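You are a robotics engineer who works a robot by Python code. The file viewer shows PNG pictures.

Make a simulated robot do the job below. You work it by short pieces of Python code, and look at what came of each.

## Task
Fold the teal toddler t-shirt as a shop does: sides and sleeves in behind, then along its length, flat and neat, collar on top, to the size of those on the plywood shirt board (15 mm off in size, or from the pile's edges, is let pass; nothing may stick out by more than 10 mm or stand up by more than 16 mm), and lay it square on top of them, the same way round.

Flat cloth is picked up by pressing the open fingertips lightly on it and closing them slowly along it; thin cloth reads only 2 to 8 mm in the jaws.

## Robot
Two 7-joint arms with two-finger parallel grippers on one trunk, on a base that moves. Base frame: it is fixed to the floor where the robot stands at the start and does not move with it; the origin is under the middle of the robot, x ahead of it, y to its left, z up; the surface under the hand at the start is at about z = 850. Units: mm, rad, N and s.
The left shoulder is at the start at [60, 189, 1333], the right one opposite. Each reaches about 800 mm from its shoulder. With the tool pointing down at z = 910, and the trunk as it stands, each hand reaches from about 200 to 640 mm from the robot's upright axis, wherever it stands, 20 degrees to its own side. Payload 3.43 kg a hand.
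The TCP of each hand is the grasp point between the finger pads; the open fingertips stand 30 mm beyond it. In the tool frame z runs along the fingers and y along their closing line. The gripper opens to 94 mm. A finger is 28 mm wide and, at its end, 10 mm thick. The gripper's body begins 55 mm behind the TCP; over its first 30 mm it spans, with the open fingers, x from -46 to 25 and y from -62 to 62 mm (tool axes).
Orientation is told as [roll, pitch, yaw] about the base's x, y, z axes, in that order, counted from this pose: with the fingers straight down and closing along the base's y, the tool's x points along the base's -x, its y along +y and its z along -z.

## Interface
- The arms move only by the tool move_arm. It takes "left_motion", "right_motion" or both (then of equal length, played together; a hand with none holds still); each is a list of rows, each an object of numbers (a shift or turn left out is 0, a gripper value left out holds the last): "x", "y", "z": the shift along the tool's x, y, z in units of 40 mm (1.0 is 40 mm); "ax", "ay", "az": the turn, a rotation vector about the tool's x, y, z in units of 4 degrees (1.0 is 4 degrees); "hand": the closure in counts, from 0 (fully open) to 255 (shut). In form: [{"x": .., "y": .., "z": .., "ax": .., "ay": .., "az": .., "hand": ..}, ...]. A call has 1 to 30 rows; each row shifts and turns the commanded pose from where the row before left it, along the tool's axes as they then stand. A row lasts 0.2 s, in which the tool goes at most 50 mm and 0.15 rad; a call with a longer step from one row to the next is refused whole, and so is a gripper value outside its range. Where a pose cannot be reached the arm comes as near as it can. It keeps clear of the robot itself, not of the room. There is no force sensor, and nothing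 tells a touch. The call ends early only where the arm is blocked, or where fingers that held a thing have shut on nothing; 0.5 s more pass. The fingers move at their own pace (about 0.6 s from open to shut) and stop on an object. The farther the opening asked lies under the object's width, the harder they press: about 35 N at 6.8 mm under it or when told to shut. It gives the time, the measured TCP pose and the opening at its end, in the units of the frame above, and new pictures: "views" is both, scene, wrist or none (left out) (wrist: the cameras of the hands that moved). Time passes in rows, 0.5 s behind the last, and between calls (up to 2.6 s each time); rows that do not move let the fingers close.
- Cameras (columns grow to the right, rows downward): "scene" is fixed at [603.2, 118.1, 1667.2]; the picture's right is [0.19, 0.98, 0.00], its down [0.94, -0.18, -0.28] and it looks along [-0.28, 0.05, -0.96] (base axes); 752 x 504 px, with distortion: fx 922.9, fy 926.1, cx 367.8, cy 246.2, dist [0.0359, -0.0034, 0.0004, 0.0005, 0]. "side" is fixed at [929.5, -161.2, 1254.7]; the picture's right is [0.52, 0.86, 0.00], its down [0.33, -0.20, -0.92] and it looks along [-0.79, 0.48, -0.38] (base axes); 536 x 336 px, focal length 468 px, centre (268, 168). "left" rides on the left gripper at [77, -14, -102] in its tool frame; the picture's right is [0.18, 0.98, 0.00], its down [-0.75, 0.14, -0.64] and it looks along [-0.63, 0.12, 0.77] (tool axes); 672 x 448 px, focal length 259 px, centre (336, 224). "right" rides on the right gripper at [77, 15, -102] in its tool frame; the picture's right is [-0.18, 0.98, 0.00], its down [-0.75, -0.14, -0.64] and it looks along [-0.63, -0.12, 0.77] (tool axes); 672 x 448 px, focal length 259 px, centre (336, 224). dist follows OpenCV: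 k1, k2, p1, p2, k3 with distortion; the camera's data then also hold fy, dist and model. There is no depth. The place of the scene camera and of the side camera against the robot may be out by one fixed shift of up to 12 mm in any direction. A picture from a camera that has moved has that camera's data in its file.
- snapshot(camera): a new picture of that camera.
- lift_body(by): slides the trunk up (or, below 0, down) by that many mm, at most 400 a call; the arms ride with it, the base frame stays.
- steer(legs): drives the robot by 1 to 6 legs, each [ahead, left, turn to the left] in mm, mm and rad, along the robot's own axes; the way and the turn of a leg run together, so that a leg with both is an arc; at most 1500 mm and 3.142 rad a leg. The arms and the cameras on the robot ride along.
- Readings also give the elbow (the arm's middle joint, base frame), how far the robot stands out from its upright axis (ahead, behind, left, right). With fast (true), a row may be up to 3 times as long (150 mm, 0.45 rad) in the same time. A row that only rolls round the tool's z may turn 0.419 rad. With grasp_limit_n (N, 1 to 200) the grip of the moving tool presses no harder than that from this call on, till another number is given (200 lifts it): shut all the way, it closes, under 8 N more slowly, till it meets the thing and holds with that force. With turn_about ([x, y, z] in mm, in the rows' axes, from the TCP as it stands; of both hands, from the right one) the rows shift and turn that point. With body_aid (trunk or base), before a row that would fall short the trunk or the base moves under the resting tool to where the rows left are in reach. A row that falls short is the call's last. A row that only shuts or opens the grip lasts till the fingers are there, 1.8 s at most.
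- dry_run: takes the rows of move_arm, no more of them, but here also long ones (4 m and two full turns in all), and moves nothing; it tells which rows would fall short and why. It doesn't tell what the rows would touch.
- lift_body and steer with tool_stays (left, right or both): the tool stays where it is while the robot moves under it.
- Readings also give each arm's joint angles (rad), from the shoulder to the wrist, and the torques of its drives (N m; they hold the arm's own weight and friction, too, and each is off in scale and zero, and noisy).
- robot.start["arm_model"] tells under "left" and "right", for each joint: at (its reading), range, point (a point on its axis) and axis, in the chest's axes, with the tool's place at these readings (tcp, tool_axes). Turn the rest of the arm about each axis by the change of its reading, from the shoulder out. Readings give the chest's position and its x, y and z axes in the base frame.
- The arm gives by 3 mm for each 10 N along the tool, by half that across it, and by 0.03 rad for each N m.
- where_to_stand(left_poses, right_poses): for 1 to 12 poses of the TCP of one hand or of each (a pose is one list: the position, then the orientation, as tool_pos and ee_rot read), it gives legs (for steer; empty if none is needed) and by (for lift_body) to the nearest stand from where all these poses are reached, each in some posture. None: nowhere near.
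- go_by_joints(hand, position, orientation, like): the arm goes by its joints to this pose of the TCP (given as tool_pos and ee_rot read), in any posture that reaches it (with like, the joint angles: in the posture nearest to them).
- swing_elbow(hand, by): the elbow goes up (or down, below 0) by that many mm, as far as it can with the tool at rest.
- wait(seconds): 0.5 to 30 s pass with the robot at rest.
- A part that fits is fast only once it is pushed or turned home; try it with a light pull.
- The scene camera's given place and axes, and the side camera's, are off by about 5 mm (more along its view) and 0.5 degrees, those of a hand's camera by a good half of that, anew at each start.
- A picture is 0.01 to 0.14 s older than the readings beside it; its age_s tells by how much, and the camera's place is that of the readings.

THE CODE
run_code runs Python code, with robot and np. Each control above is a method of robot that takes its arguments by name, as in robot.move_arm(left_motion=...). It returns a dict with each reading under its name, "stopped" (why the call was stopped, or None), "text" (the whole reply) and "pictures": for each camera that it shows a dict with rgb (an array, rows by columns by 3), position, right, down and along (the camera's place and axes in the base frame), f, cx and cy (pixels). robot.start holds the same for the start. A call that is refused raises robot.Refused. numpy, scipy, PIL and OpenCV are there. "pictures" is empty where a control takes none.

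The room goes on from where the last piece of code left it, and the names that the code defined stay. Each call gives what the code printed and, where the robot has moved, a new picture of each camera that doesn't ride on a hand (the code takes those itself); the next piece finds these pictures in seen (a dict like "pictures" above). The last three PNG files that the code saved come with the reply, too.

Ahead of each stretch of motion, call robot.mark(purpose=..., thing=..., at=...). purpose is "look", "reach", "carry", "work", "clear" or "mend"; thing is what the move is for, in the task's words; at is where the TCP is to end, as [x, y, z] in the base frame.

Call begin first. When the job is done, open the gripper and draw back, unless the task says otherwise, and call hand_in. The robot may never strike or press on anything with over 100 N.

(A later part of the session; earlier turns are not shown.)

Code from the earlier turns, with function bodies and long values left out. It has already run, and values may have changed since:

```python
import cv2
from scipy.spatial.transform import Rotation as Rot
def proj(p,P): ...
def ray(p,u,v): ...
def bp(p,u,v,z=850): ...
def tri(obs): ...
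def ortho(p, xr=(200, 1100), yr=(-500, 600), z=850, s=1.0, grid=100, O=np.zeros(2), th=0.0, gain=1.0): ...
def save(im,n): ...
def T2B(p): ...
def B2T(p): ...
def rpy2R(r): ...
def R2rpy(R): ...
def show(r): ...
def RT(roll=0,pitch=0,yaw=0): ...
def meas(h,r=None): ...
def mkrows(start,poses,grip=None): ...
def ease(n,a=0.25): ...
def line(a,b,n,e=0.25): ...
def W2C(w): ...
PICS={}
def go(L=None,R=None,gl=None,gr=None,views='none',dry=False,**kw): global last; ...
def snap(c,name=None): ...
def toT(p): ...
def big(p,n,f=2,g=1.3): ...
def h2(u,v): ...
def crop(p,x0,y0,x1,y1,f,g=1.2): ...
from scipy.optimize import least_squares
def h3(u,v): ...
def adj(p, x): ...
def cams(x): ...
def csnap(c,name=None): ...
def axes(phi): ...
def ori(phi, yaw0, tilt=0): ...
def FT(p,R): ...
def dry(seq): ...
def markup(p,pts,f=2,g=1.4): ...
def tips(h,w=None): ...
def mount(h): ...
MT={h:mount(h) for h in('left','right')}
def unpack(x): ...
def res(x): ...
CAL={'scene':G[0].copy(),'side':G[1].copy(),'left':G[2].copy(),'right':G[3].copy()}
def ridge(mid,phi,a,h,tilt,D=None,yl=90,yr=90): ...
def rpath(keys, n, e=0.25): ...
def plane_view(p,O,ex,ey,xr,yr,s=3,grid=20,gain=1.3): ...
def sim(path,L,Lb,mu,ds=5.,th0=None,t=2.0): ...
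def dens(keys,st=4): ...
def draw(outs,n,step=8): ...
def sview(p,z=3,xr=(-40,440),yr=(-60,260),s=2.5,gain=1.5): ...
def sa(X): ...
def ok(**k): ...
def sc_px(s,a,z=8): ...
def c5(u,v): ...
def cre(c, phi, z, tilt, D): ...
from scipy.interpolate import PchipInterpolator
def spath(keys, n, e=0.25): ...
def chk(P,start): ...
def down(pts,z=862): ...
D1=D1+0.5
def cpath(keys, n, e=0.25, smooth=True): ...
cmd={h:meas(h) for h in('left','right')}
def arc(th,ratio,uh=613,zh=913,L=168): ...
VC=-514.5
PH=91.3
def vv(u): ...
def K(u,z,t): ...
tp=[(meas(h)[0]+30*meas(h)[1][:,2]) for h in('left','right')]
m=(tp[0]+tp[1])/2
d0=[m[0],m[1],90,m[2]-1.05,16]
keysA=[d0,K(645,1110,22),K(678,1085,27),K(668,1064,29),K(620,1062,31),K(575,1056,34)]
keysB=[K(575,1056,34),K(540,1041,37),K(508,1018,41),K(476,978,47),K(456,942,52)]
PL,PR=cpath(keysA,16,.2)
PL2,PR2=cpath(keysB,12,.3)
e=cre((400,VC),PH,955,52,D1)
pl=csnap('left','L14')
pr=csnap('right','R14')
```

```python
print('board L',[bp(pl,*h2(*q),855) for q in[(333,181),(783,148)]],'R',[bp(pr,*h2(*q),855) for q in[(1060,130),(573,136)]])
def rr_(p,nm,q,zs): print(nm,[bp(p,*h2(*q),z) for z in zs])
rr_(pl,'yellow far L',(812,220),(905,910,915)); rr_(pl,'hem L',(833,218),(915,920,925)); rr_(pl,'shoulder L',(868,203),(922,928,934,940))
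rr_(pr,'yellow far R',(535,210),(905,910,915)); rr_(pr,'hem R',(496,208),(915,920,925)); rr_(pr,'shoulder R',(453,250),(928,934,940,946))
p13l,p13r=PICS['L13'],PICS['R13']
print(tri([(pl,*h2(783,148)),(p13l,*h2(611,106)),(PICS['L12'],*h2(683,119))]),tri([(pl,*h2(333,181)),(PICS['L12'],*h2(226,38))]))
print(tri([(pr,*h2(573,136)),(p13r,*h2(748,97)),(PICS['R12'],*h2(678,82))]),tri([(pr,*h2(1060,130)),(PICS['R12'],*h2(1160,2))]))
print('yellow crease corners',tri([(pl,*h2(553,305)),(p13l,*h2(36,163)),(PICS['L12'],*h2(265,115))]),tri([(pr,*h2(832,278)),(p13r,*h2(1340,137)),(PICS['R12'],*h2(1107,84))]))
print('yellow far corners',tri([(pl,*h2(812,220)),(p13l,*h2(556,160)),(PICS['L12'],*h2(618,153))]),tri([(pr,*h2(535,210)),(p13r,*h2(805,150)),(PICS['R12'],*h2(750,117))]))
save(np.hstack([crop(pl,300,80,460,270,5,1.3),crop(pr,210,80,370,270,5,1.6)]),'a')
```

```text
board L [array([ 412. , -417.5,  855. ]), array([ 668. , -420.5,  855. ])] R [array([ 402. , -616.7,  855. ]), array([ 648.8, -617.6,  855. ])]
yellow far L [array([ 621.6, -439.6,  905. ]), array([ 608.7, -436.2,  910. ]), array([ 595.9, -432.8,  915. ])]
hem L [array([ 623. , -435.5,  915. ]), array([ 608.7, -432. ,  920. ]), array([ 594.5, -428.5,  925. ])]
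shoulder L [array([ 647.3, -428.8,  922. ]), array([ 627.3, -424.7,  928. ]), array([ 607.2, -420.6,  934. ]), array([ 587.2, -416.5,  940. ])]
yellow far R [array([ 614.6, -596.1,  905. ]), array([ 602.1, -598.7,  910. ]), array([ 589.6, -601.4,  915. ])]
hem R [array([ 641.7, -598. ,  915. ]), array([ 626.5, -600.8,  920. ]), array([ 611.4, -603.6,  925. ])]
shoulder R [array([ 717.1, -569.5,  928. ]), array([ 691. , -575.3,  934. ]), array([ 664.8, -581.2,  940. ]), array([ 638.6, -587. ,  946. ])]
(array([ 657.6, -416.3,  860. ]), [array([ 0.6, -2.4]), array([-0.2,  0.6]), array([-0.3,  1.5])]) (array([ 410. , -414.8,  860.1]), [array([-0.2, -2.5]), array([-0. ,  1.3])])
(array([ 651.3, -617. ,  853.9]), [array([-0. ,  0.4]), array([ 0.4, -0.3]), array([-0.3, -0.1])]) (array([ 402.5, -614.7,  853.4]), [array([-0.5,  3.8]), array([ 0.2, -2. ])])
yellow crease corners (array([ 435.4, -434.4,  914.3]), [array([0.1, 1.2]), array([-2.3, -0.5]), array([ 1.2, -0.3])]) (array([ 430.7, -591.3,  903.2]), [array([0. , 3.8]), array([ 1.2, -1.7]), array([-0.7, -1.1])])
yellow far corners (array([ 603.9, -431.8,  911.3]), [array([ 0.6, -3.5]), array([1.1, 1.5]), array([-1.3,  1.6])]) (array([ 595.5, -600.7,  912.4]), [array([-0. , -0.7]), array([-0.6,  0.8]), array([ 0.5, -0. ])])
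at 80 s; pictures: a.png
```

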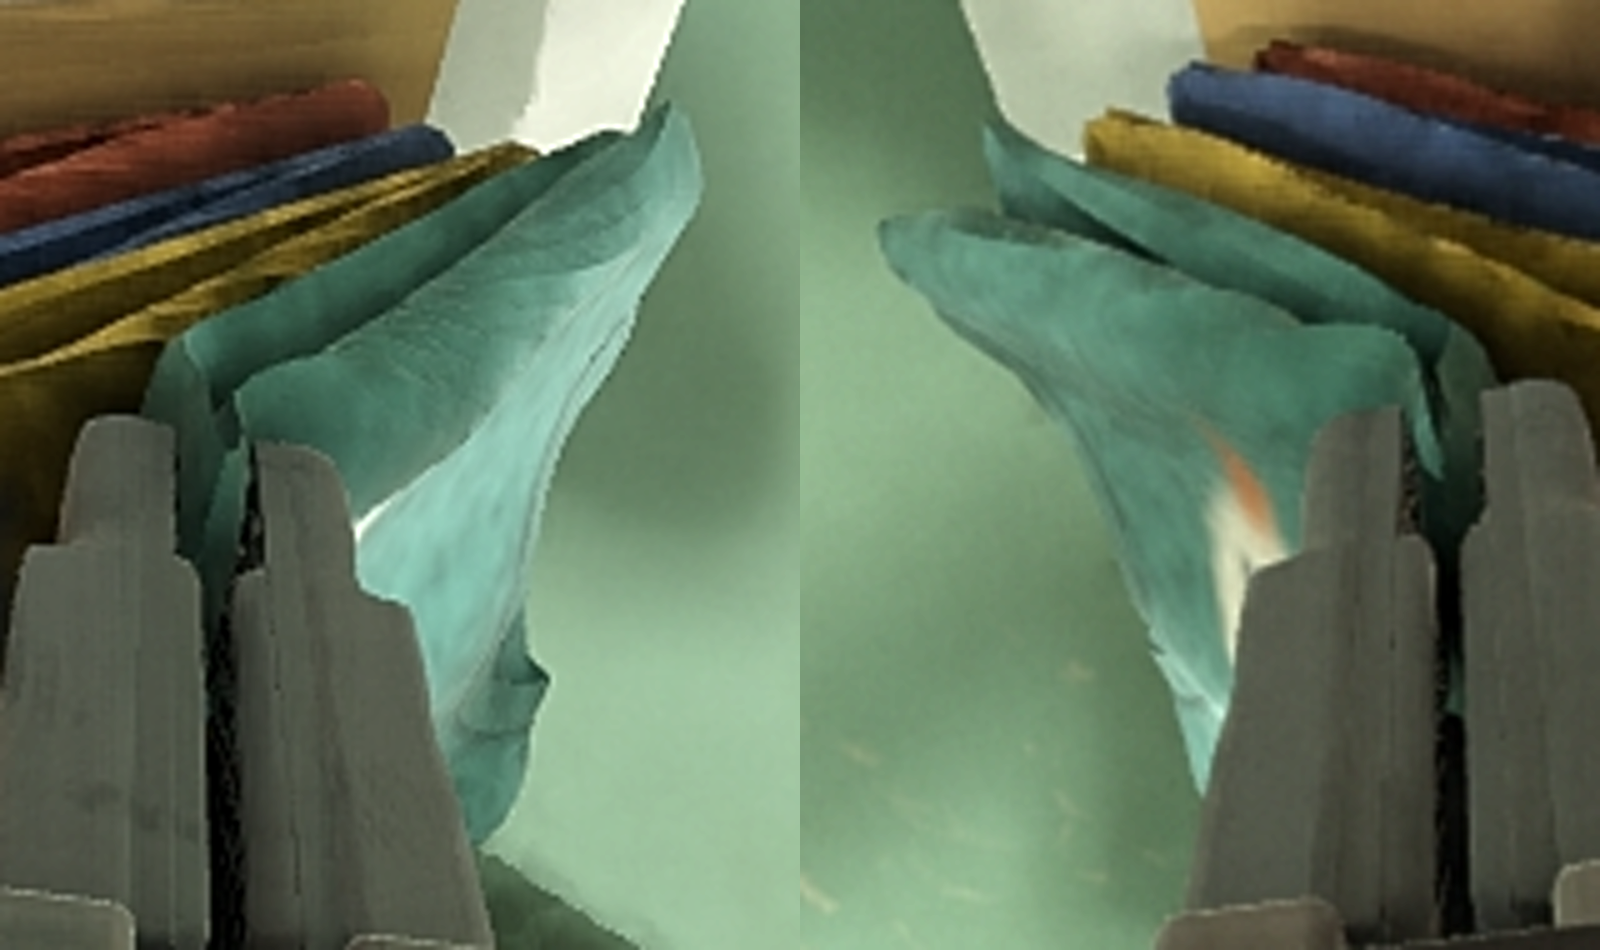

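```python
f0=K(456,942,52); f1=[445.5,-514.5,92.1,933.5,53]
PL,PR=cpath([f0,f1],4,.4)
def rel(keys):
    seq=[cre((u,-514.5),92.1,z,t,D1) for u,z,t,w in keys]; return [x[0] for x in seq],[x[1] for x in seq],[W2C(k[3]) for k in keys]
RK=[(448.5,937.5,53,18),(450,939.5,53,23),(446,939.5,53,23),(437,940,53,23),(426,941,53,23),(413,944,52,26),(401,955,48,30),(396,978,42,36)]
QL,QR,g=rel(RK)
ok(L=PL+QL,R=PR+QR)
robot.mark(purpose='carry',thing='folded teal toddler t-shirt onto the pile',at=T2B(PL[-1][0]).tolist())
r=go(L=PL,R=PR)
pl=csnap('left','L15');pr=csnap('right','R15')
save(np.hstack([crop(pl,240,70,460,270,4,1.3),crop(pr,210,70,430,270,4,1.6)]),'a')
save(np.vstack([plane_view(pl,[0,-433,0],[1,0,0],[0,0,1],(390,660),(880,990),5,gain=1.4),plane_view(pr,[0,-597,0],[1,0,0],[0,0,1],(390,660),(880,990),5,gain=1.4)]),'b')
```

```text
every row is in reach
left T [ 424.4 -448.8  953. ] rpy [ 53.1   0.1 -91.7] w 7.5 q [-0.504, 0.644, 1.522, 0.901, -2.641, 0.862, 1.524]
right T [ 418.4 -577.6  950.8] rpy [-52.7   0.3  88.1] w 7.2 q [-0.503, 0.651, 1.506, 0.941, -2.581, 0.885, 1.536]
stopped None t 81.5 base [176.0, -475.4, 0.422] chest [177.6, -476.1, 1334.6]
at 82 s; pictures: scene, side, a.png, b.png
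```

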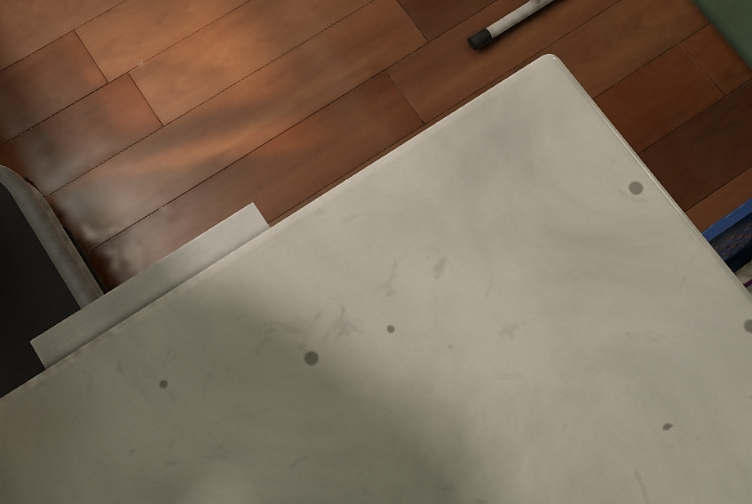

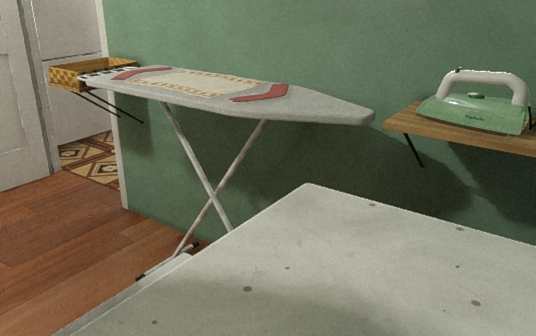

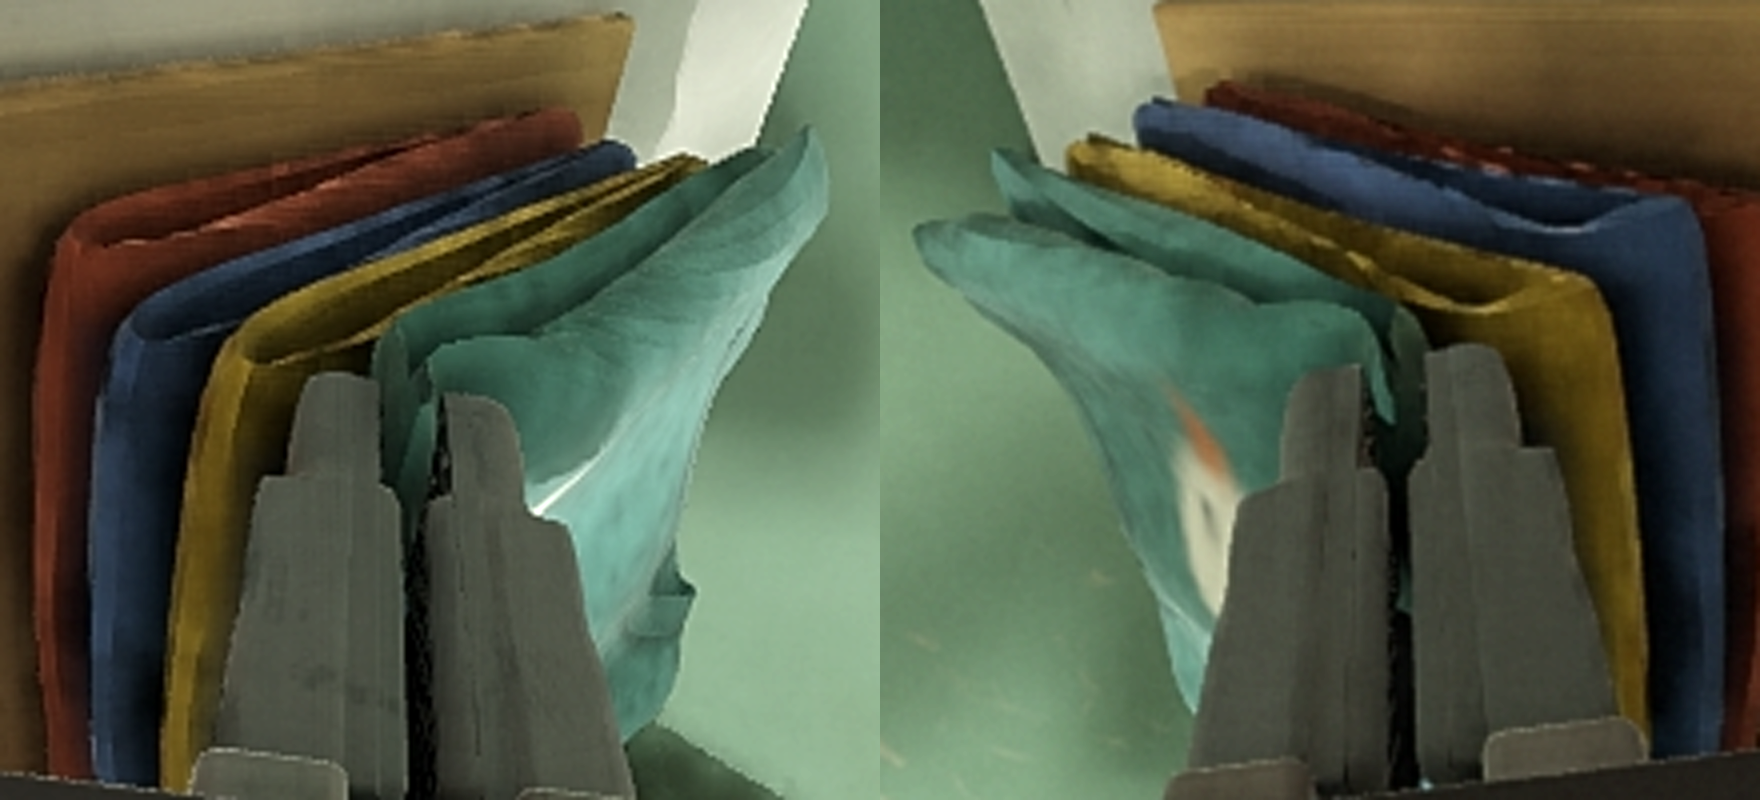

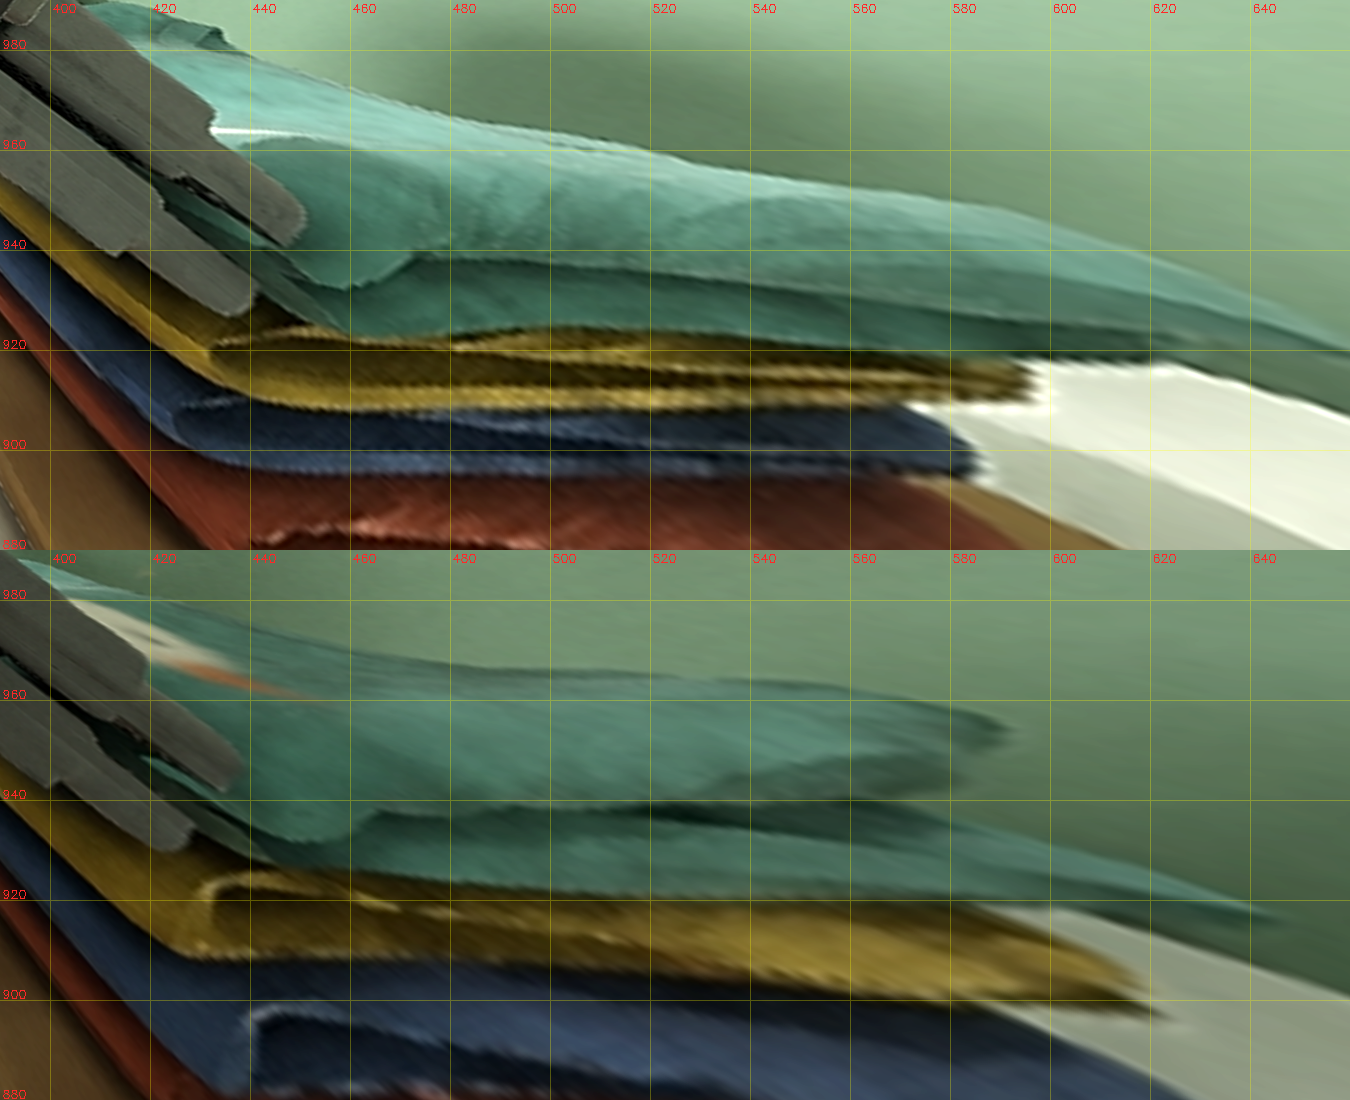

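```python
RK=[(449,938,53,19),(452.5,942.5,53,30),(451,942.5,53,30),(443,942.5,53,30),(431,942.5,53,30),(417,944,53,30),(404,951,52,33),(398,970,49,40),(400,998,44,52),(410,1024,39,66),(420,1043,35,80),(426,1050,33,94)]
QL,QR,g=rel(RK)
ok(L=QL,R=QR)
robot.mark(purpose='clear',thing='folded teal toddler t-shirt',at=T2B(QL[-1][0]).tolist())
r=go(L=QL,R=QR,gl=g,gr=g)
pl=csnap('left','L16');pr=csnap('right','R16')
save(np.vstack([crop(pl,0,0,672,300,2,1.3),crop(pr,0,0,672,300,2,1.3)]),'b')
save(np.hstack([ortho(p,(380,700),(-640,-380),z=938,s=3,grid=20,gain=1.4) for p in(pl,pr)]),'a')
```

```text
every row is in reach
left T [ 411.5 -449.  1077.2] rpy [ 32.9   0.  -92.1] w 93.4 q [-0.443, 0.136, 1.201, 1.503, -2.388, 0.319, 1.187]
right T [ 407.4 -578.2 1075.1] rpy [-32.9   0.   87.9] w 94.0 q [-0.428, 0.122, 1.215, 1.522, -2.332, 0.346, 1.194]
stopped None t 84.6 base [176.0, -475.4, 0.422] chest [177.9, -475.7, 1337.0]
at 85 s; pictures: scene, side, b.png, a.png
```

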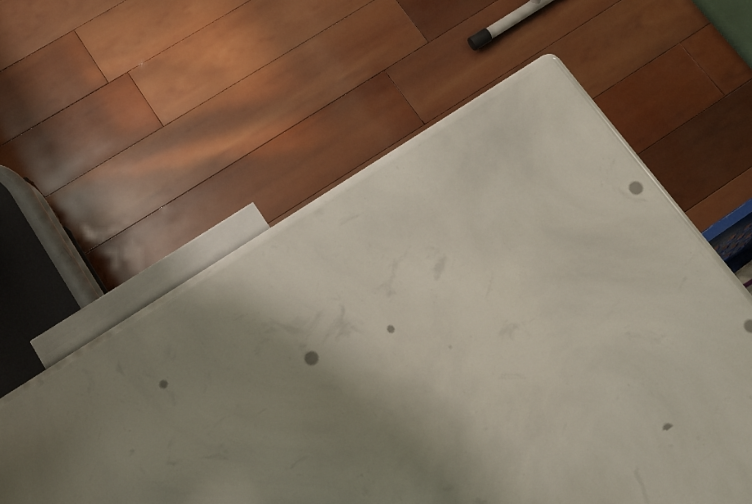

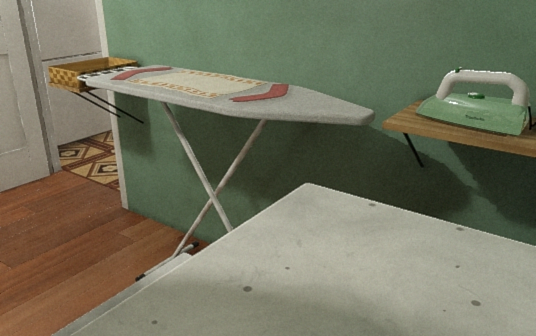

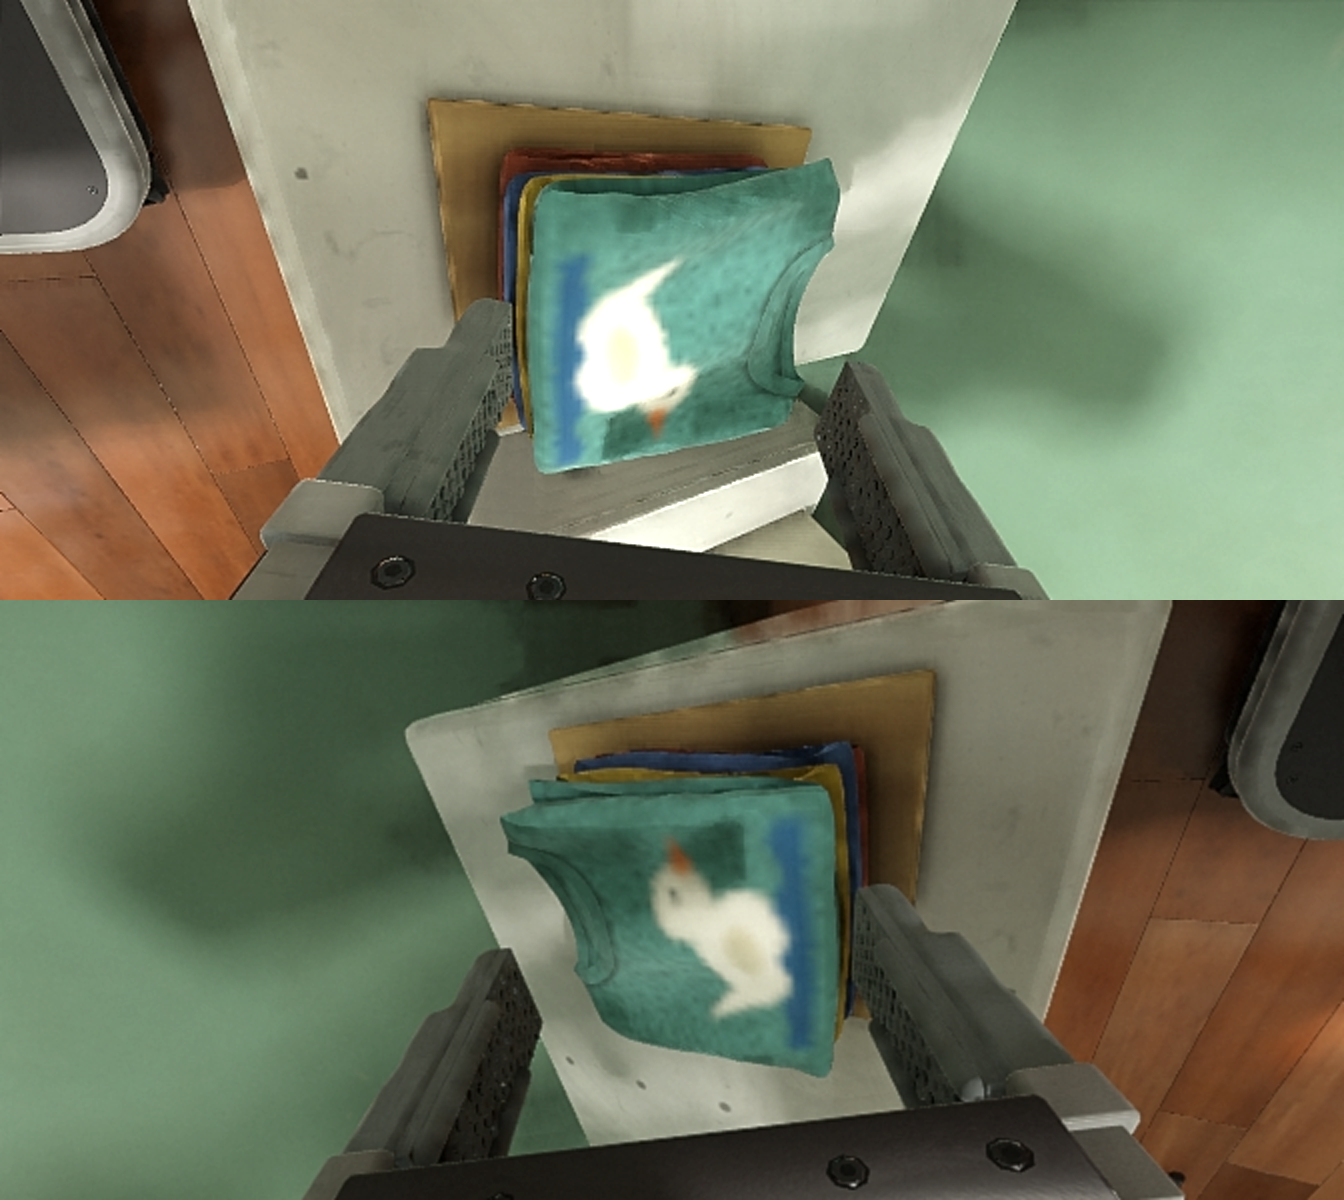

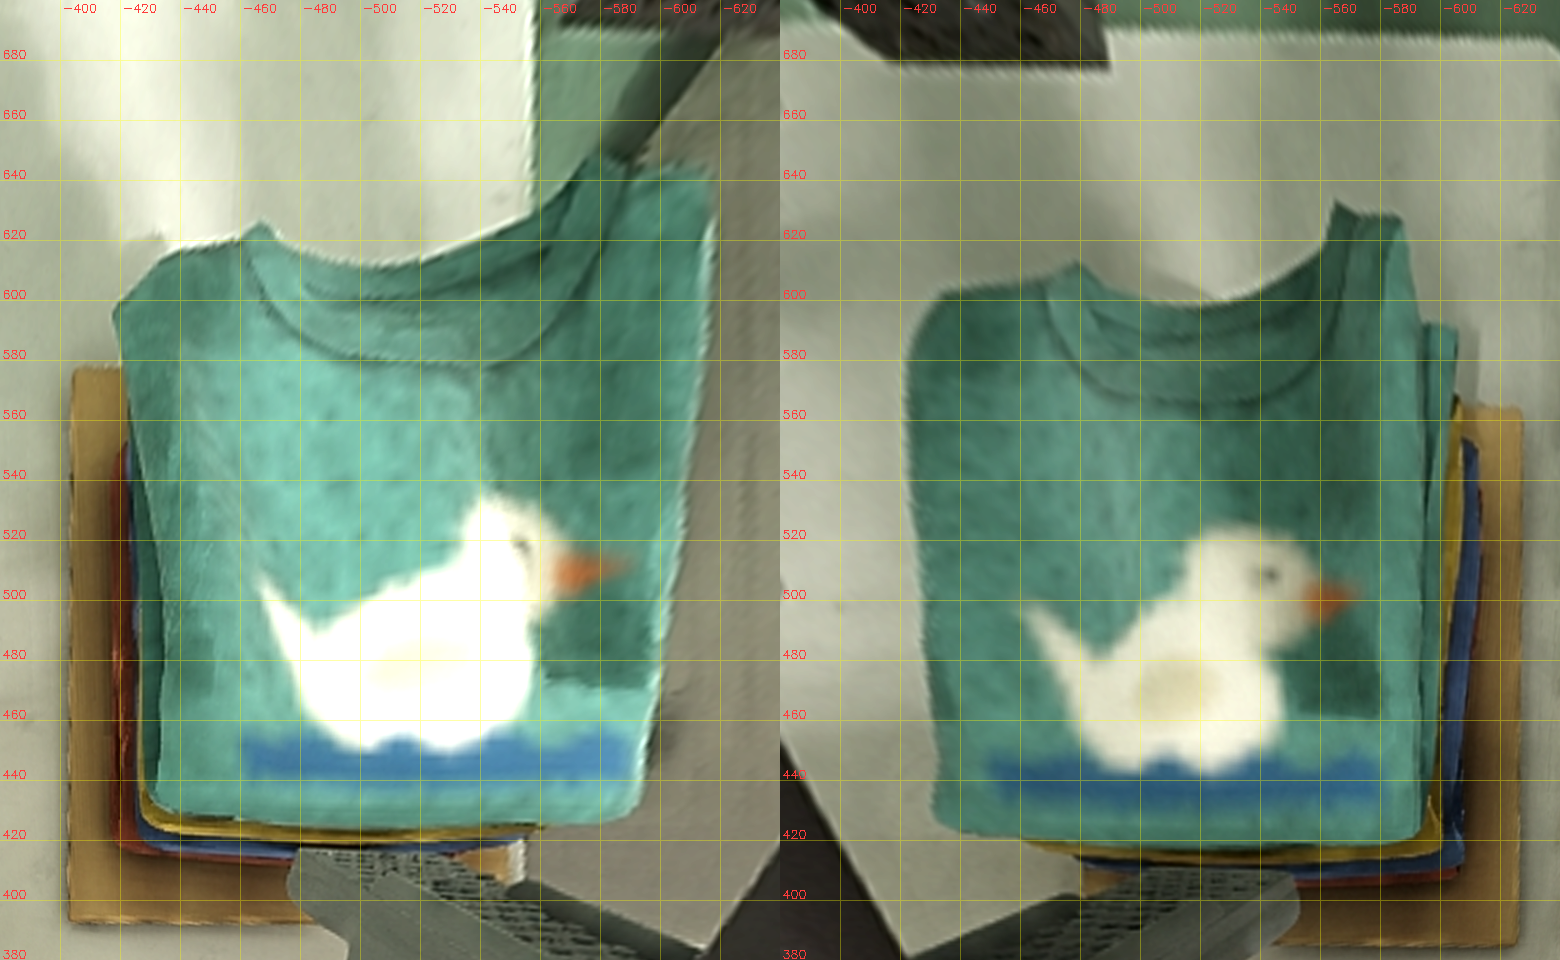

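```python
PICS['R2c']=adj(PICS['R2'],CAL['right']); PICS['R1c']=adj(PICS['R1'],CAL['right'])
O2={'L12':dict(bnl=(226,38),bfl=(683,119),yeye=(455,320),ybeak=(445,349),ybl=(290,152),ybr=(349,368),dt=(117,92)),
'R12':dict(bnr=(1160,2),bfr=(678,82),yeye=(922,216),ybeak=(939,178),ybl=(1017,358),ybr=(1076,131),dt=(1157,303)),
'L13':dict(bfl=(611,106),yeye=(379,398),ybeak=(374,433)),
'R13':dict(bfr=(748,97),yeye=(1012,289),ybeak=(1041,250)),
'L14':dict(bnl=(331,182),bfl=(784,147),dt=(101,351)),
'R14':dict(bnr=(1060,130),bfr=(573,136)),
'R2c':dict(bnl=(772,71),bnr=(440,138),bfl=(793,451),yeye=(587,310),ybeak=(548,305),ybl=(727,152),ybr=(490,203)),
'L16':dict(bnl=(427,99),bfl=(812,128),dt=(302,173),eye=(673,396),bk=(657,420),tail=(682,260),bl=(574,256),br=(568,464),tipL=(834,241),tipR=(803,388),wing=(624,353)),
'R16':dict(bnr=(935,71),bfr=(550,131),eye=(673,296),bk=(680,261),tail=(711,417),bl=(800,448),br=(786,219),tipL=(575,368),tipR=(508,249),wing=(744,357))}
nm2=sorted({k for d in O2.values() for k in d}); cn2=list(O2)
def ini(k):
    o=[(PICS[c],*h2(*O2[c][k])) for c in O2 if k in O2[c]]; return tri(o)[0]
def cams2(x): return {c:adj(PICS[c],x[6*i:6*i+6]) for i,c in enumerate(cn2)}
def res2(x):
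    C=cams2(x); P=x[6*len(cn2):].reshape(-1,3); o=[]
    for c,d in O2.items():
        for k,uv in d.items(): o+=list((proj(C[c],P[nm2.index(k)])-h2(*uv))/(0.6 if k[0]=='b' and len(k)==3 else 1.2))
    o+=list((x[:6*len(cn2)].reshape(-1,6)/[2.5,2.5,2.5,.25,.25,.25]).ravel())
    Q=dict(zip(nm2,P)); zb=np.mean([Q[k][2] for k in('bnl','bnr','bfl','bfr')])
    o+=[(Q[k][2]-zb)/.3 for k in('bnl','bnr','bfl','bfr')]+[(Q['dt'][2]-850)/.7]+list((Q['bfl']-Q['bnl']-Q['bfr']+Q['bnr'])/.5)
    return np.array(o)
s2=least_squares(res2,np.r_[np.zeros(6*len(cn2)),np.array([ini(k) for k in nm2]).ravel()],loss='soft_l1')
C2=cams2(s2.x); Q=dict(zip(nm2,s2.x[6*len(cn2):].reshape(-1,3))); print(s2.cost)
for k in nm2: print(k,Q[k])
print(s2.x[:6*len(cn2)].reshape(-1,6))
A,Bc=C2['L16'],C2['R16']
# plane sweep
def og(p,z): return ortho(p,(400,660),(-620,-400),z=z,s=2,grid=0).astype(np.float32)
def hp_(im):
    g=np.log(im.sum(2)+10); return cv2.GaussianBlur(g,(0,0),1.5)-cv2.GaussianBlur(g,(0,0),8)
def avg(c,n=6):
    return np.mean([robot.snapshot(camera=c)['pictures'][c]['rgb'].astype(np.float32) for _ in range(n)],0)
A=dict(A,rgb=avg('left'));Bc=dict(Bc,rgb=avg('right'))
zs=np.arange(920,972,1.); sc_=[]
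for z in zs:
    a,b=hp_(og(A,z)),hp_(og(Bc,z)); Gs=lambda x:cv2.GaussianBlur(x,(0,0),14)
    sc_.append(Gs(a*b)/np.sqrt(Gs(a*a)*Gs(b*b)+1e-12))
sc_=np.array(sc_); Hm=zs[sc_.argmax(0)]; Cf=sc_.max(0)
print('    v:',*['%5d'%v for v in range(-430,-601,-15)])
for u in range(620,425,-12): print(u,'  ',*['%5s'%('%d'%Hm[(660-u)*2,(-400-v)*2] if Cf[(660-u)*2,(-400-v)*2]>.35 else '.') for v in range(-430,-601,-15)])
save(np.hstack([crop(A,240,60,440,250,4.5,1.3),crop(Bc,240,60,440,250,4.5,1.6)]),'a')
```

```text
14.091524671525509
bfl [ 657.6 -417.8  853.4]
bfr [ 654.9 -616.1  853.3]
bk [ 497.7 -563.1  944.6]
bl [ 439.4 -455.   944.9]
bnl [ 406.8 -415.9  853.3]
bnr [ 404.4 -614.1  853.3]
br [ 439.9 -581.3  942.2]
dt [ 349.8 -448.4  850. ]
eye [ 505.  -545.   946.9]
tail [ 499.  -462.5  942.7]
tipL [ 632.  -467.8  924.8]
tipR [ 626.8 -569.1  945.9]
wing [ 469.6 -510.2  943.4]
ybeak [ 499.6 -559.6  915.5]
ybl [ 440.2 -449.7  918. ]
ybr [ 442.1 -574.7  915.2]
yeye [ 506.3 -540.4  912.1]
[[-2.2  0.1  1.4 -0.1 -0.1  0.1]
 [-2.5  1.2 -1.3 -0.1 -0.  -0.2]
 [-2.7  0.5 -0.  -0.  -0.1 -0. ]
 [-1.6  0.6 -0.1 -0.1 -0.1 -0.1]
 [-4.2 -1.  -1.5  0.1 -0.3 -0.1]
 [-1.   1.4  1.8  0.1 -0.1  0.1]
 [-0.7  2.1  1.5 -0.  -0.  -0.1]
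 [-3.2 -1.8  0.7  0.  -0.4 -0.1]
 [-1.8  1.2 -1.3 -0.1 -0.1 -0.2]]
    v:  -430  -445  -460  -475  -490  -505  -520  -535  -550  -565  -580  -595
620      942   942   935   927   925   929   933   934   936   939   939     .
608      941   943   935     .   927   929   933   933   935     .   936     .
596      941   942   935   935     .   934   935   934   939     .     .   937
584      937   940   935   935   936   933   924   941   942   943   957   957
572        .   940   937   937   938   936   937   944   942   942   964   951
560        .     .   937   938   940   939   946   945   943   942   951   951
548      944     .   938   938   941   948   947   945   942     .   950   948
536      945     .   938   938   942     .   949   944   943   943   953   947
524      945     .   939   938   942     .   949   944   942   942   952   935
512      946     .   938   937     .   949   950   944   943   943   945   945
500      940     .   940   938   939   950   950   944   943   943   945   935
488      940   940   940   938   938   943   950   945   944   943   947   935
476      940   948   941   939   938   941   947   944   944   943   947   935
464        .   947   942   940   940   941   941   943   943   942   945   968
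452      936   963   943   940   940   941   941   942   941   941   938   968
440        .     .   944   941   941   941   940   941   941   941   937   936
428        .   923     .   920   920   959   961   964   939   939   935     .
at 85 s; pictures: a.png
```

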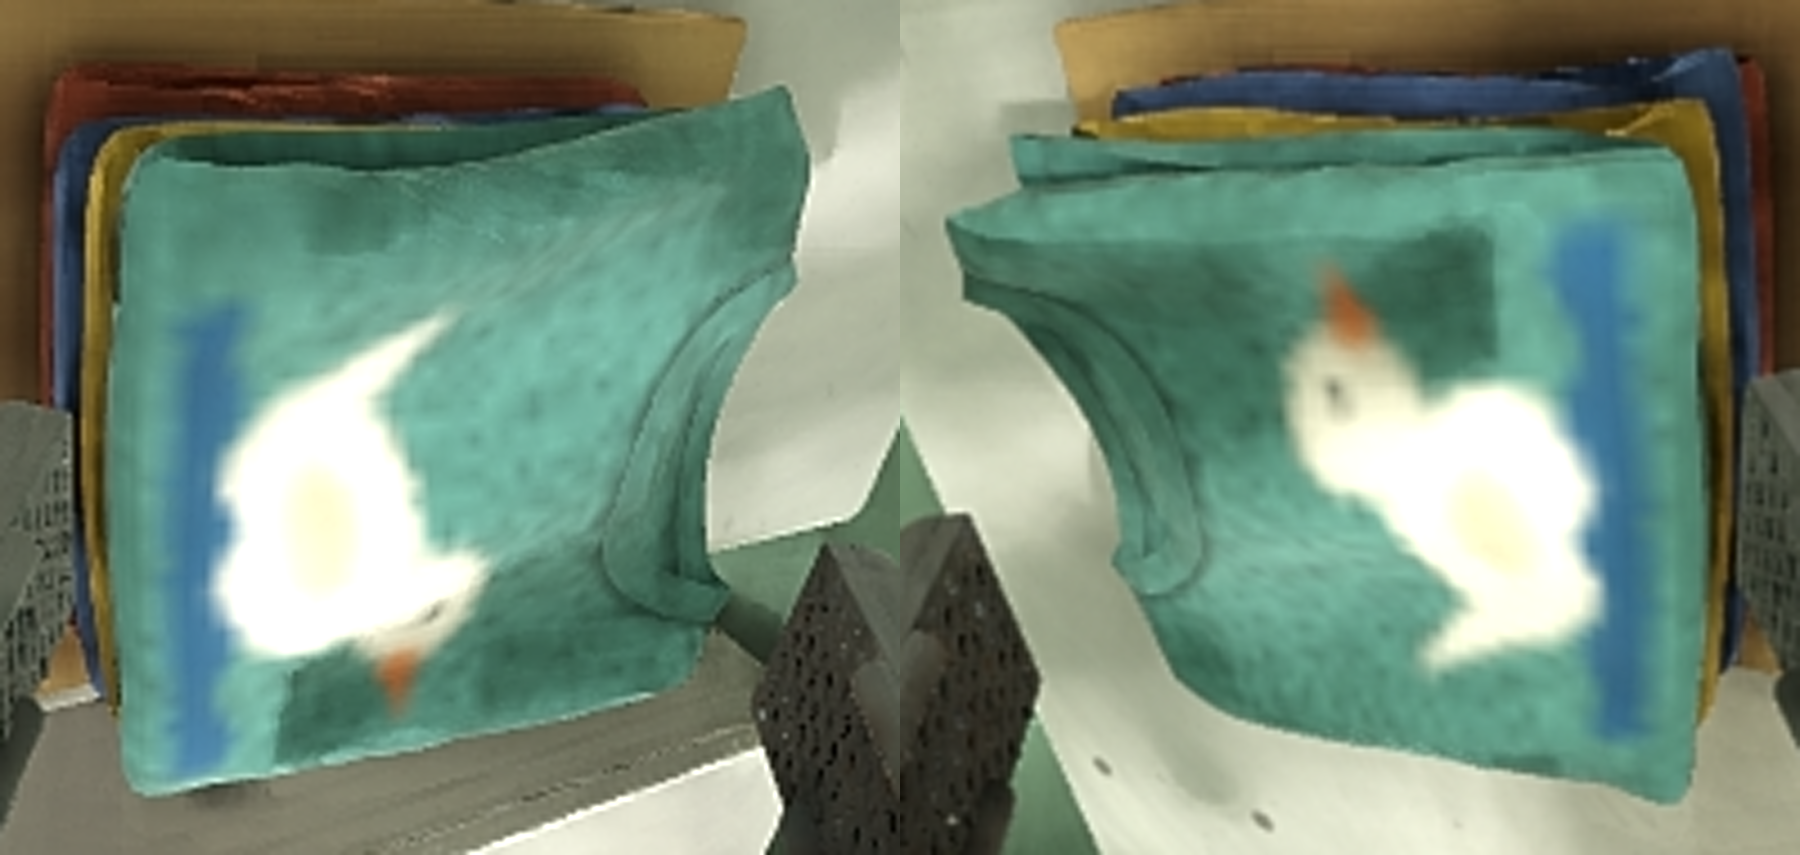

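```python
L15=adj(PICS['L15'],s2.x[6*cn2.index('L14'):][:6]); R15=adj(PICS['R15'],s2.x[6*cn2.index('R14'):][:6])
def c4(x0,y0,u,v,f=4): return x0+(u+.5)/f-.5,y0+(v+.5)/f-.5
cl=lambda u,v:c4(240,60,u,v,4.5); cr=lambda u,v:c4(240,60,u-900,v,4.5)
print('board check',bp(L15,*c4(240,70,634,15),853.3),bp(R15,*c4(210,70,1154-880,4),853.3))
print('shoulder L low',tri([(A,*cl(785,87)),(L15,*c4(240,70,808,126))]))
print('shoulder L top',tri([(A,*cl(808,160)),(L15,*c4(240,70,829,190)),(Bc,*cr(1180,685))]))
print('hem R',tri([(Bc,*cr(1012,135)),(R15,*c4(210,70,993-880,149))]))
print('shoulder R',tri([(Bc,*cr(947,217)),(R15,*c4(210,70,914-880,228)),(A,*cl(693,675))]))
print('yellow far R',tri([(Bc,*cr(1075,128)),(R15,*c4(210,70,1068-880,148))]))
for nm,q in [('crease L',cl(135,165)),('crease mid',cl(108,450))]: print(nm,[bp(A,*q,z) for z in(925,932,939)])
for nm,q in [('crease R',cr(1685,165)),('crease mid',cr(1703,450)),('top R edge',cr(1250,178)),('hem R edge',cr(1250,143))]: print(nm,[bp(Bc,*q,z) for z in(920,925,932,939)])
for nm,q in [('top L edge',cl(390,170)),('hem L edge',cl(390,128)),('hem L edge2',cl(620,112))]: print(nm,[bp(A,*q,z) for z in(920,925,932,939)])
save(np.hstack([ortho(C2['R2c'],(400,660),(-630,-400),z=912,s=3,grid=10,gain=1.1),ortho(A,(400,660),(-630,-400),z=930,s=3,grid=10,gain=1.3)[:,:345],ortho(Bc,(400,660),(-630,-400),z=930,s=3,grid=10,gain=1.5)[:,345:]]),'a')
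```

```text
board check [ 658.7 -418.6  853.3] [ 657.  -615.8  853.3]
shoulder L low (array([ 596.6, -418.6,  930. ]), [array([-0.2,  0.3]), array([ 0.2, -0.4])])
shoulder L top (array([ 602.4, -431.5,  939.8]), [array([ 0.5, -0.7]), array([0.9, 0.5]), array([ 0.6, -0.6])])
hem R (array([ 604.2, -603.2,  929.3]), [array([0.1, 0.2]), array([-0.1, -0.2])])
shoulder R (array([ 613.5, -590.9,  952.3]), [array([-0.5,  0.1]), array([0.2, 0.1]), array([-0.4, -0.1])])
yellow far R (array([ 596.7, -599.7,  914.1]), [array([0.2, 0.5]), array([-0.2, -0.6])])
crease L [array([ 431.8, -435.3,  925. ]), array([ 429.1, -433.1,  932. ]), array([ 426.4, -431. ,  939. ])]
crease mid [array([ 424.5, -493.3,  925. ]), array([ 422. , -489.4,  932. ]), array([ 419.5, -485.4,  939. ])]
crease R [array([ 429.5, -584.4,  920. ]), array([ 427.6, -585.9,  925. ]), array([ 425. , -587.9,  932. ]), array([ 422.3, -589.9,  939. ])]
crease mid [array([ 426.6, -523.9,  920. ]), array([ 424.8, -526.7,  925. ]), array([ 422.3, -530.5,  932. ]), array([ 419.7, -534.3,  939. ])]
top R edge [array([ 537.1, -586.9,  920. ]), array([ 532.9, -588.3,  925. ]), array([ 527.1, -590.2,  932. ]), array([ 521.3, -592.2,  939. ])]
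hem R edge [array([ 534.6, -594.6,  920. ]), array([ 530.5, -595.8,  925. ]), array([ 524.8, -597.6,  932. ]), array([ 519. , -599.3,  939. ])]
top L edge [array([ 491.7, -438.7,  920. ]), array([ 488.5, -437.1,  925. ]), array([ 484.1, -434.9,  932. ]), array([ 479.6, -432.7,  939. ])]
hem L edge [array([ 490.5, -430.3,  920. ]), array([ 487.4, -428.9,  925. ]), array([ 482.9, -426.9,  932. ]), array([ 478.5, -425. ,  939. ])]
hem L edge2 [array([ 554.2, -426.8,  920. ]), array([ 549.6, -425.5,  925. ]), array([ 543.2, -423.7,  932. ]), array([ 536.8, -421.8,  939. ])]
at 85 s; pictures: a.png
```

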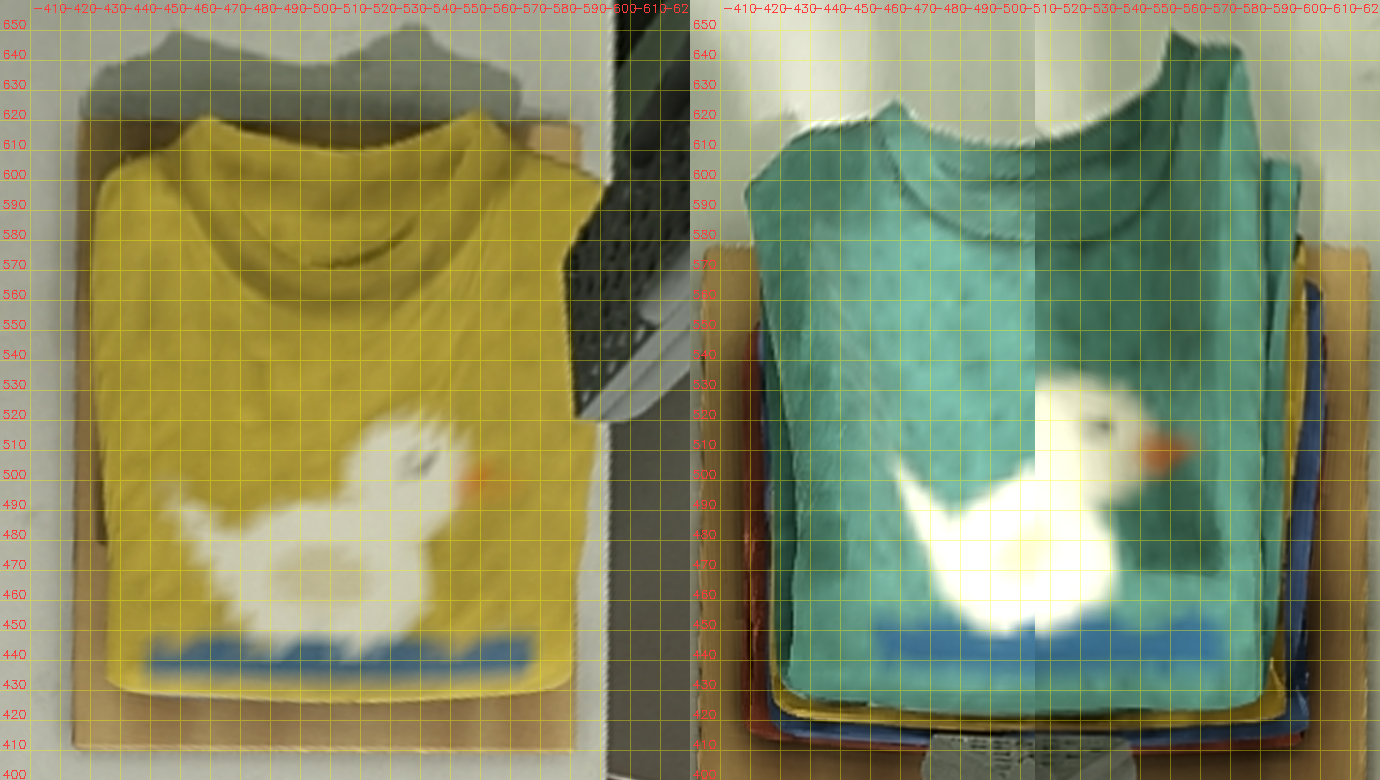

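```python
def gpath(keys,n,e=.25):
    # keys: (t,u,v,z,yaw,tilt_forward) of the fingertips
    K_=np.array(keys,float); f=PchipInterpolator(K_[:,0],K_[:,1:]); out=[]
    for t in ease(n,e):
        u,v,z,y,tl=f(t); out.append(FT([u,v,z],Rot.from_euler('y',-tl,degrees=True).as_matrix()@RT(0,0,y)))
    return out
p,R=cmd['left']; t0_=p+30*R[:,2]; print(t0_)
PL=gpath([(0,*t0_,-92.1,33),(.55,530,-402,1005,-91,18),(1,578,-392,926,-90.6,4)],12)
PP=gpath([(0,578,-392,926,-90.6,4),(1,578,-421,924,-90.6,4)],3)
print(chk(PL,cmd['left'])); ok(L=PL+PP)
g=[W2C(w) for w in np.interp(np.arange(12),[0,6,12],[80,30,30])]
robot.mark(purpose='mend',thing='folded teal toddler t-shirt, left shoulder edge',at=T2B(PL[-1][0]).tolist())
r=go(L=PL,gl=g)
pl=csnap('left','L17');pr=csnap('right','R17')
save(np.vstack([crop(pl,0,0,672,300,2,1.3),crop(pr,0,0,672,300,2,1.3)]),'b')
```

```text
[ 428.4 -449.9 1052.3]
[26.936, 0.061]
every row is in reach
left T [ 575.4 -391.5  955.5] rpy [  4.1   0.  -90.6] w 29.6 q [-0.141, 1.621, -0.297, 1.045, -0.016, 0.698, -1.431]
right T [ 407.1 -577.9 1075. ] rpy [-33.   -0.1  87.9] w 94.0 q [-0.431, 0.159, 1.136, 1.59, -2.382, 0.367, 1.25]
stopped None t 88.3 base [176.0, -475.4, 0.422] chest [178.6, -475.3, 1334.0]
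at 88 s; pictures: scene, side, b.png
```

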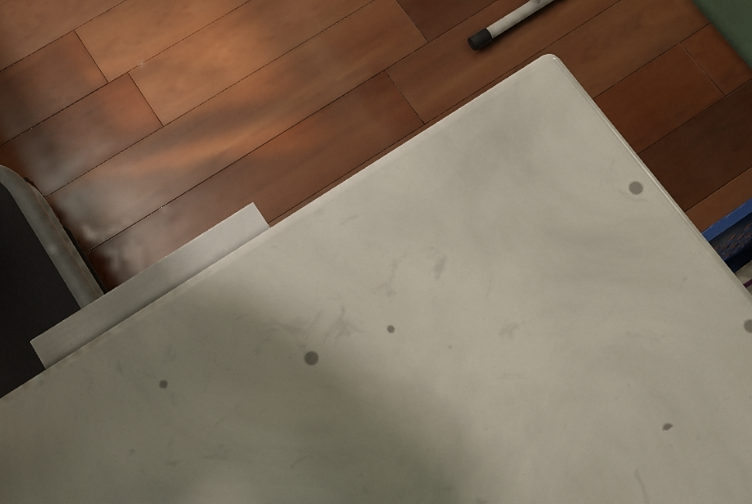

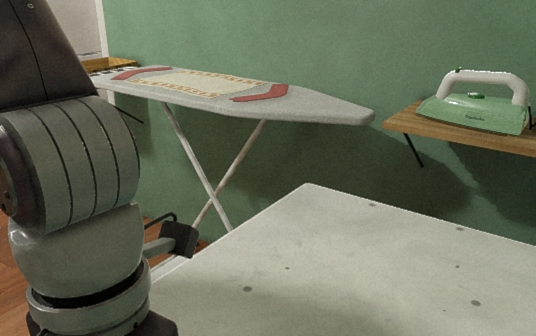

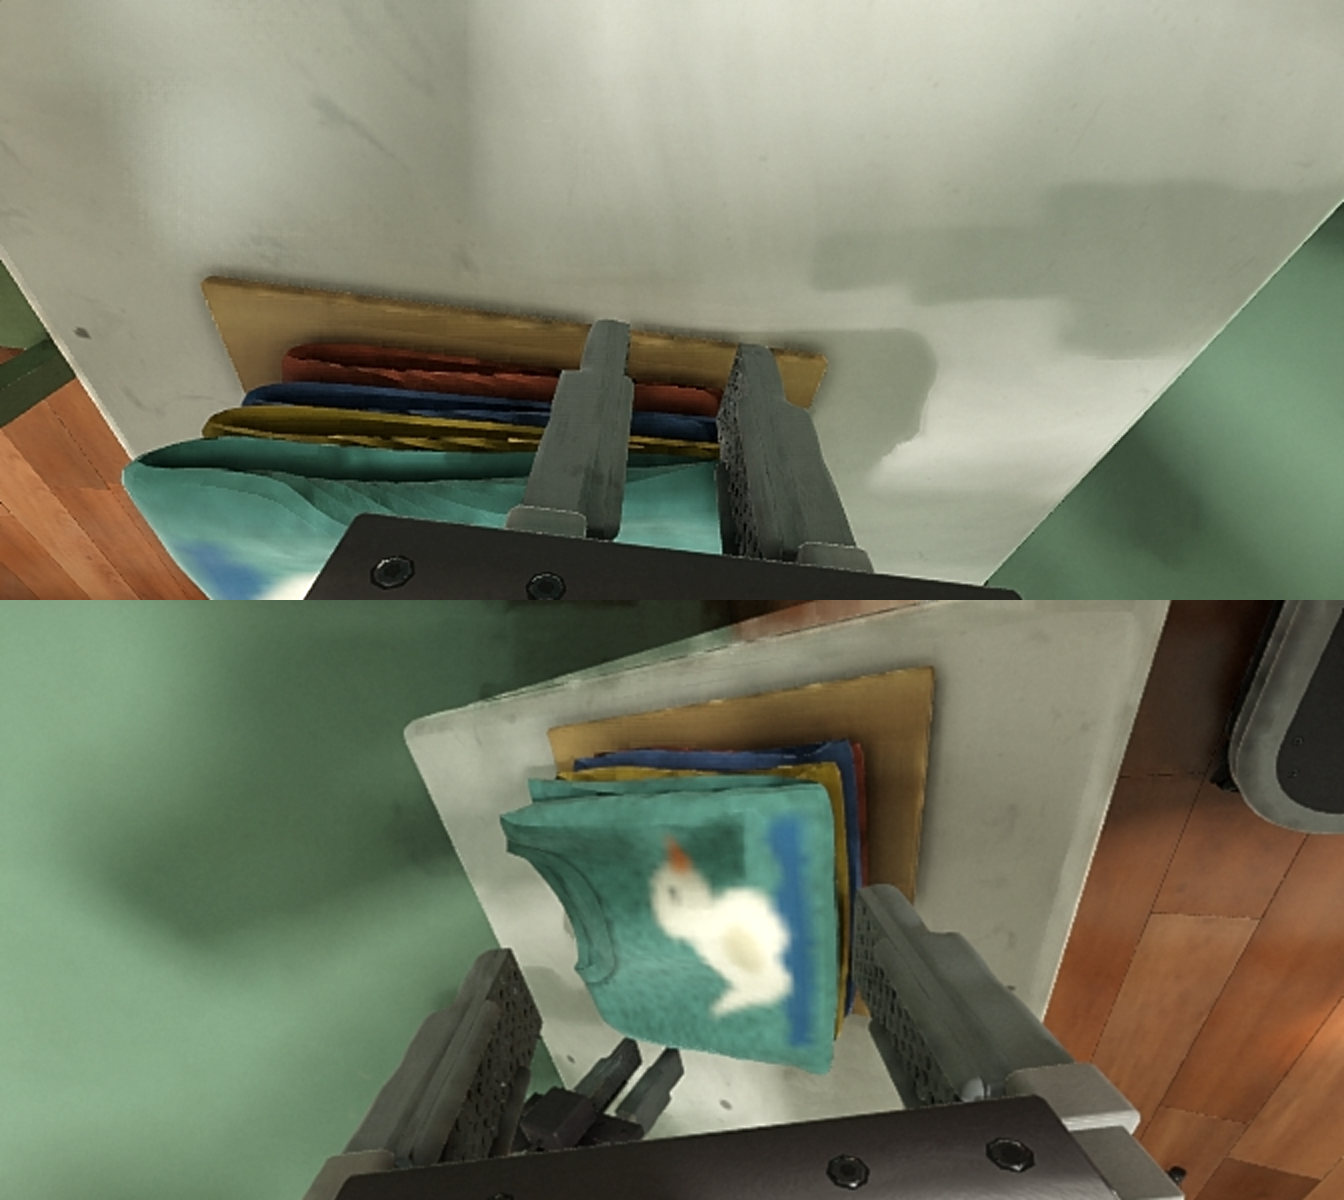

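```python
def reg(p,obs,extra=()):
    f=lambda x:np.r_[np.concatenate([(proj(adj(p,x),X)-h2(*uv))/.6 for X,uv in obs]),x/[3,3,3,.25,.25,.25]]
    x=least_squares(f,np.zeros(6)).x; return adj(p,x),x
A17,x=reg(pl,[(Q['bnl'],(201,279)),(Q['bfl'],(829,356)),(Q['dt'],(82,332))]); print(x,A17['position']-pl['position'])
m=adj(MT['left'],CAL['left']); Mm=np.stack([m[k] for k in('right','down','along')],1); Mw=np.stack([A17[k] for k in('right','down','along')],1); Rw=Mw@Mm.T
tt=lambda q:A17['position']+Rw@(np.array(q)-m['position'])
print('tip centre',tt([0,0,30]),'inner corners',tt([-14,16,30]),tt([-14,-16,30]))
p,R=meas('left'); print('told',p+30*R[:,2])
save(np.vstack([plane_view(A17,[0,-430,0],[1,0,0],[0,0,1],(400,660),(860,970),5,gain=1.5),plane_view(A17,[0,-421,0],[1,0,0],[0,0,1],(400,660),(860,970),5,gain=1.5)]),'b')
```

```text
[ 0.1  0.2  2.4 -0.1 -0.3  0.1] [ 0.5 -1.7 -1.7]
tip centre [ 577.4 -392.4  924.2] inner corners [ 593.1 -406.7  925.4] [ 561.2 -406.2  923.2]
told [ 577.5 -391.5  925.6]
at 88 s; pictures: b.png
```

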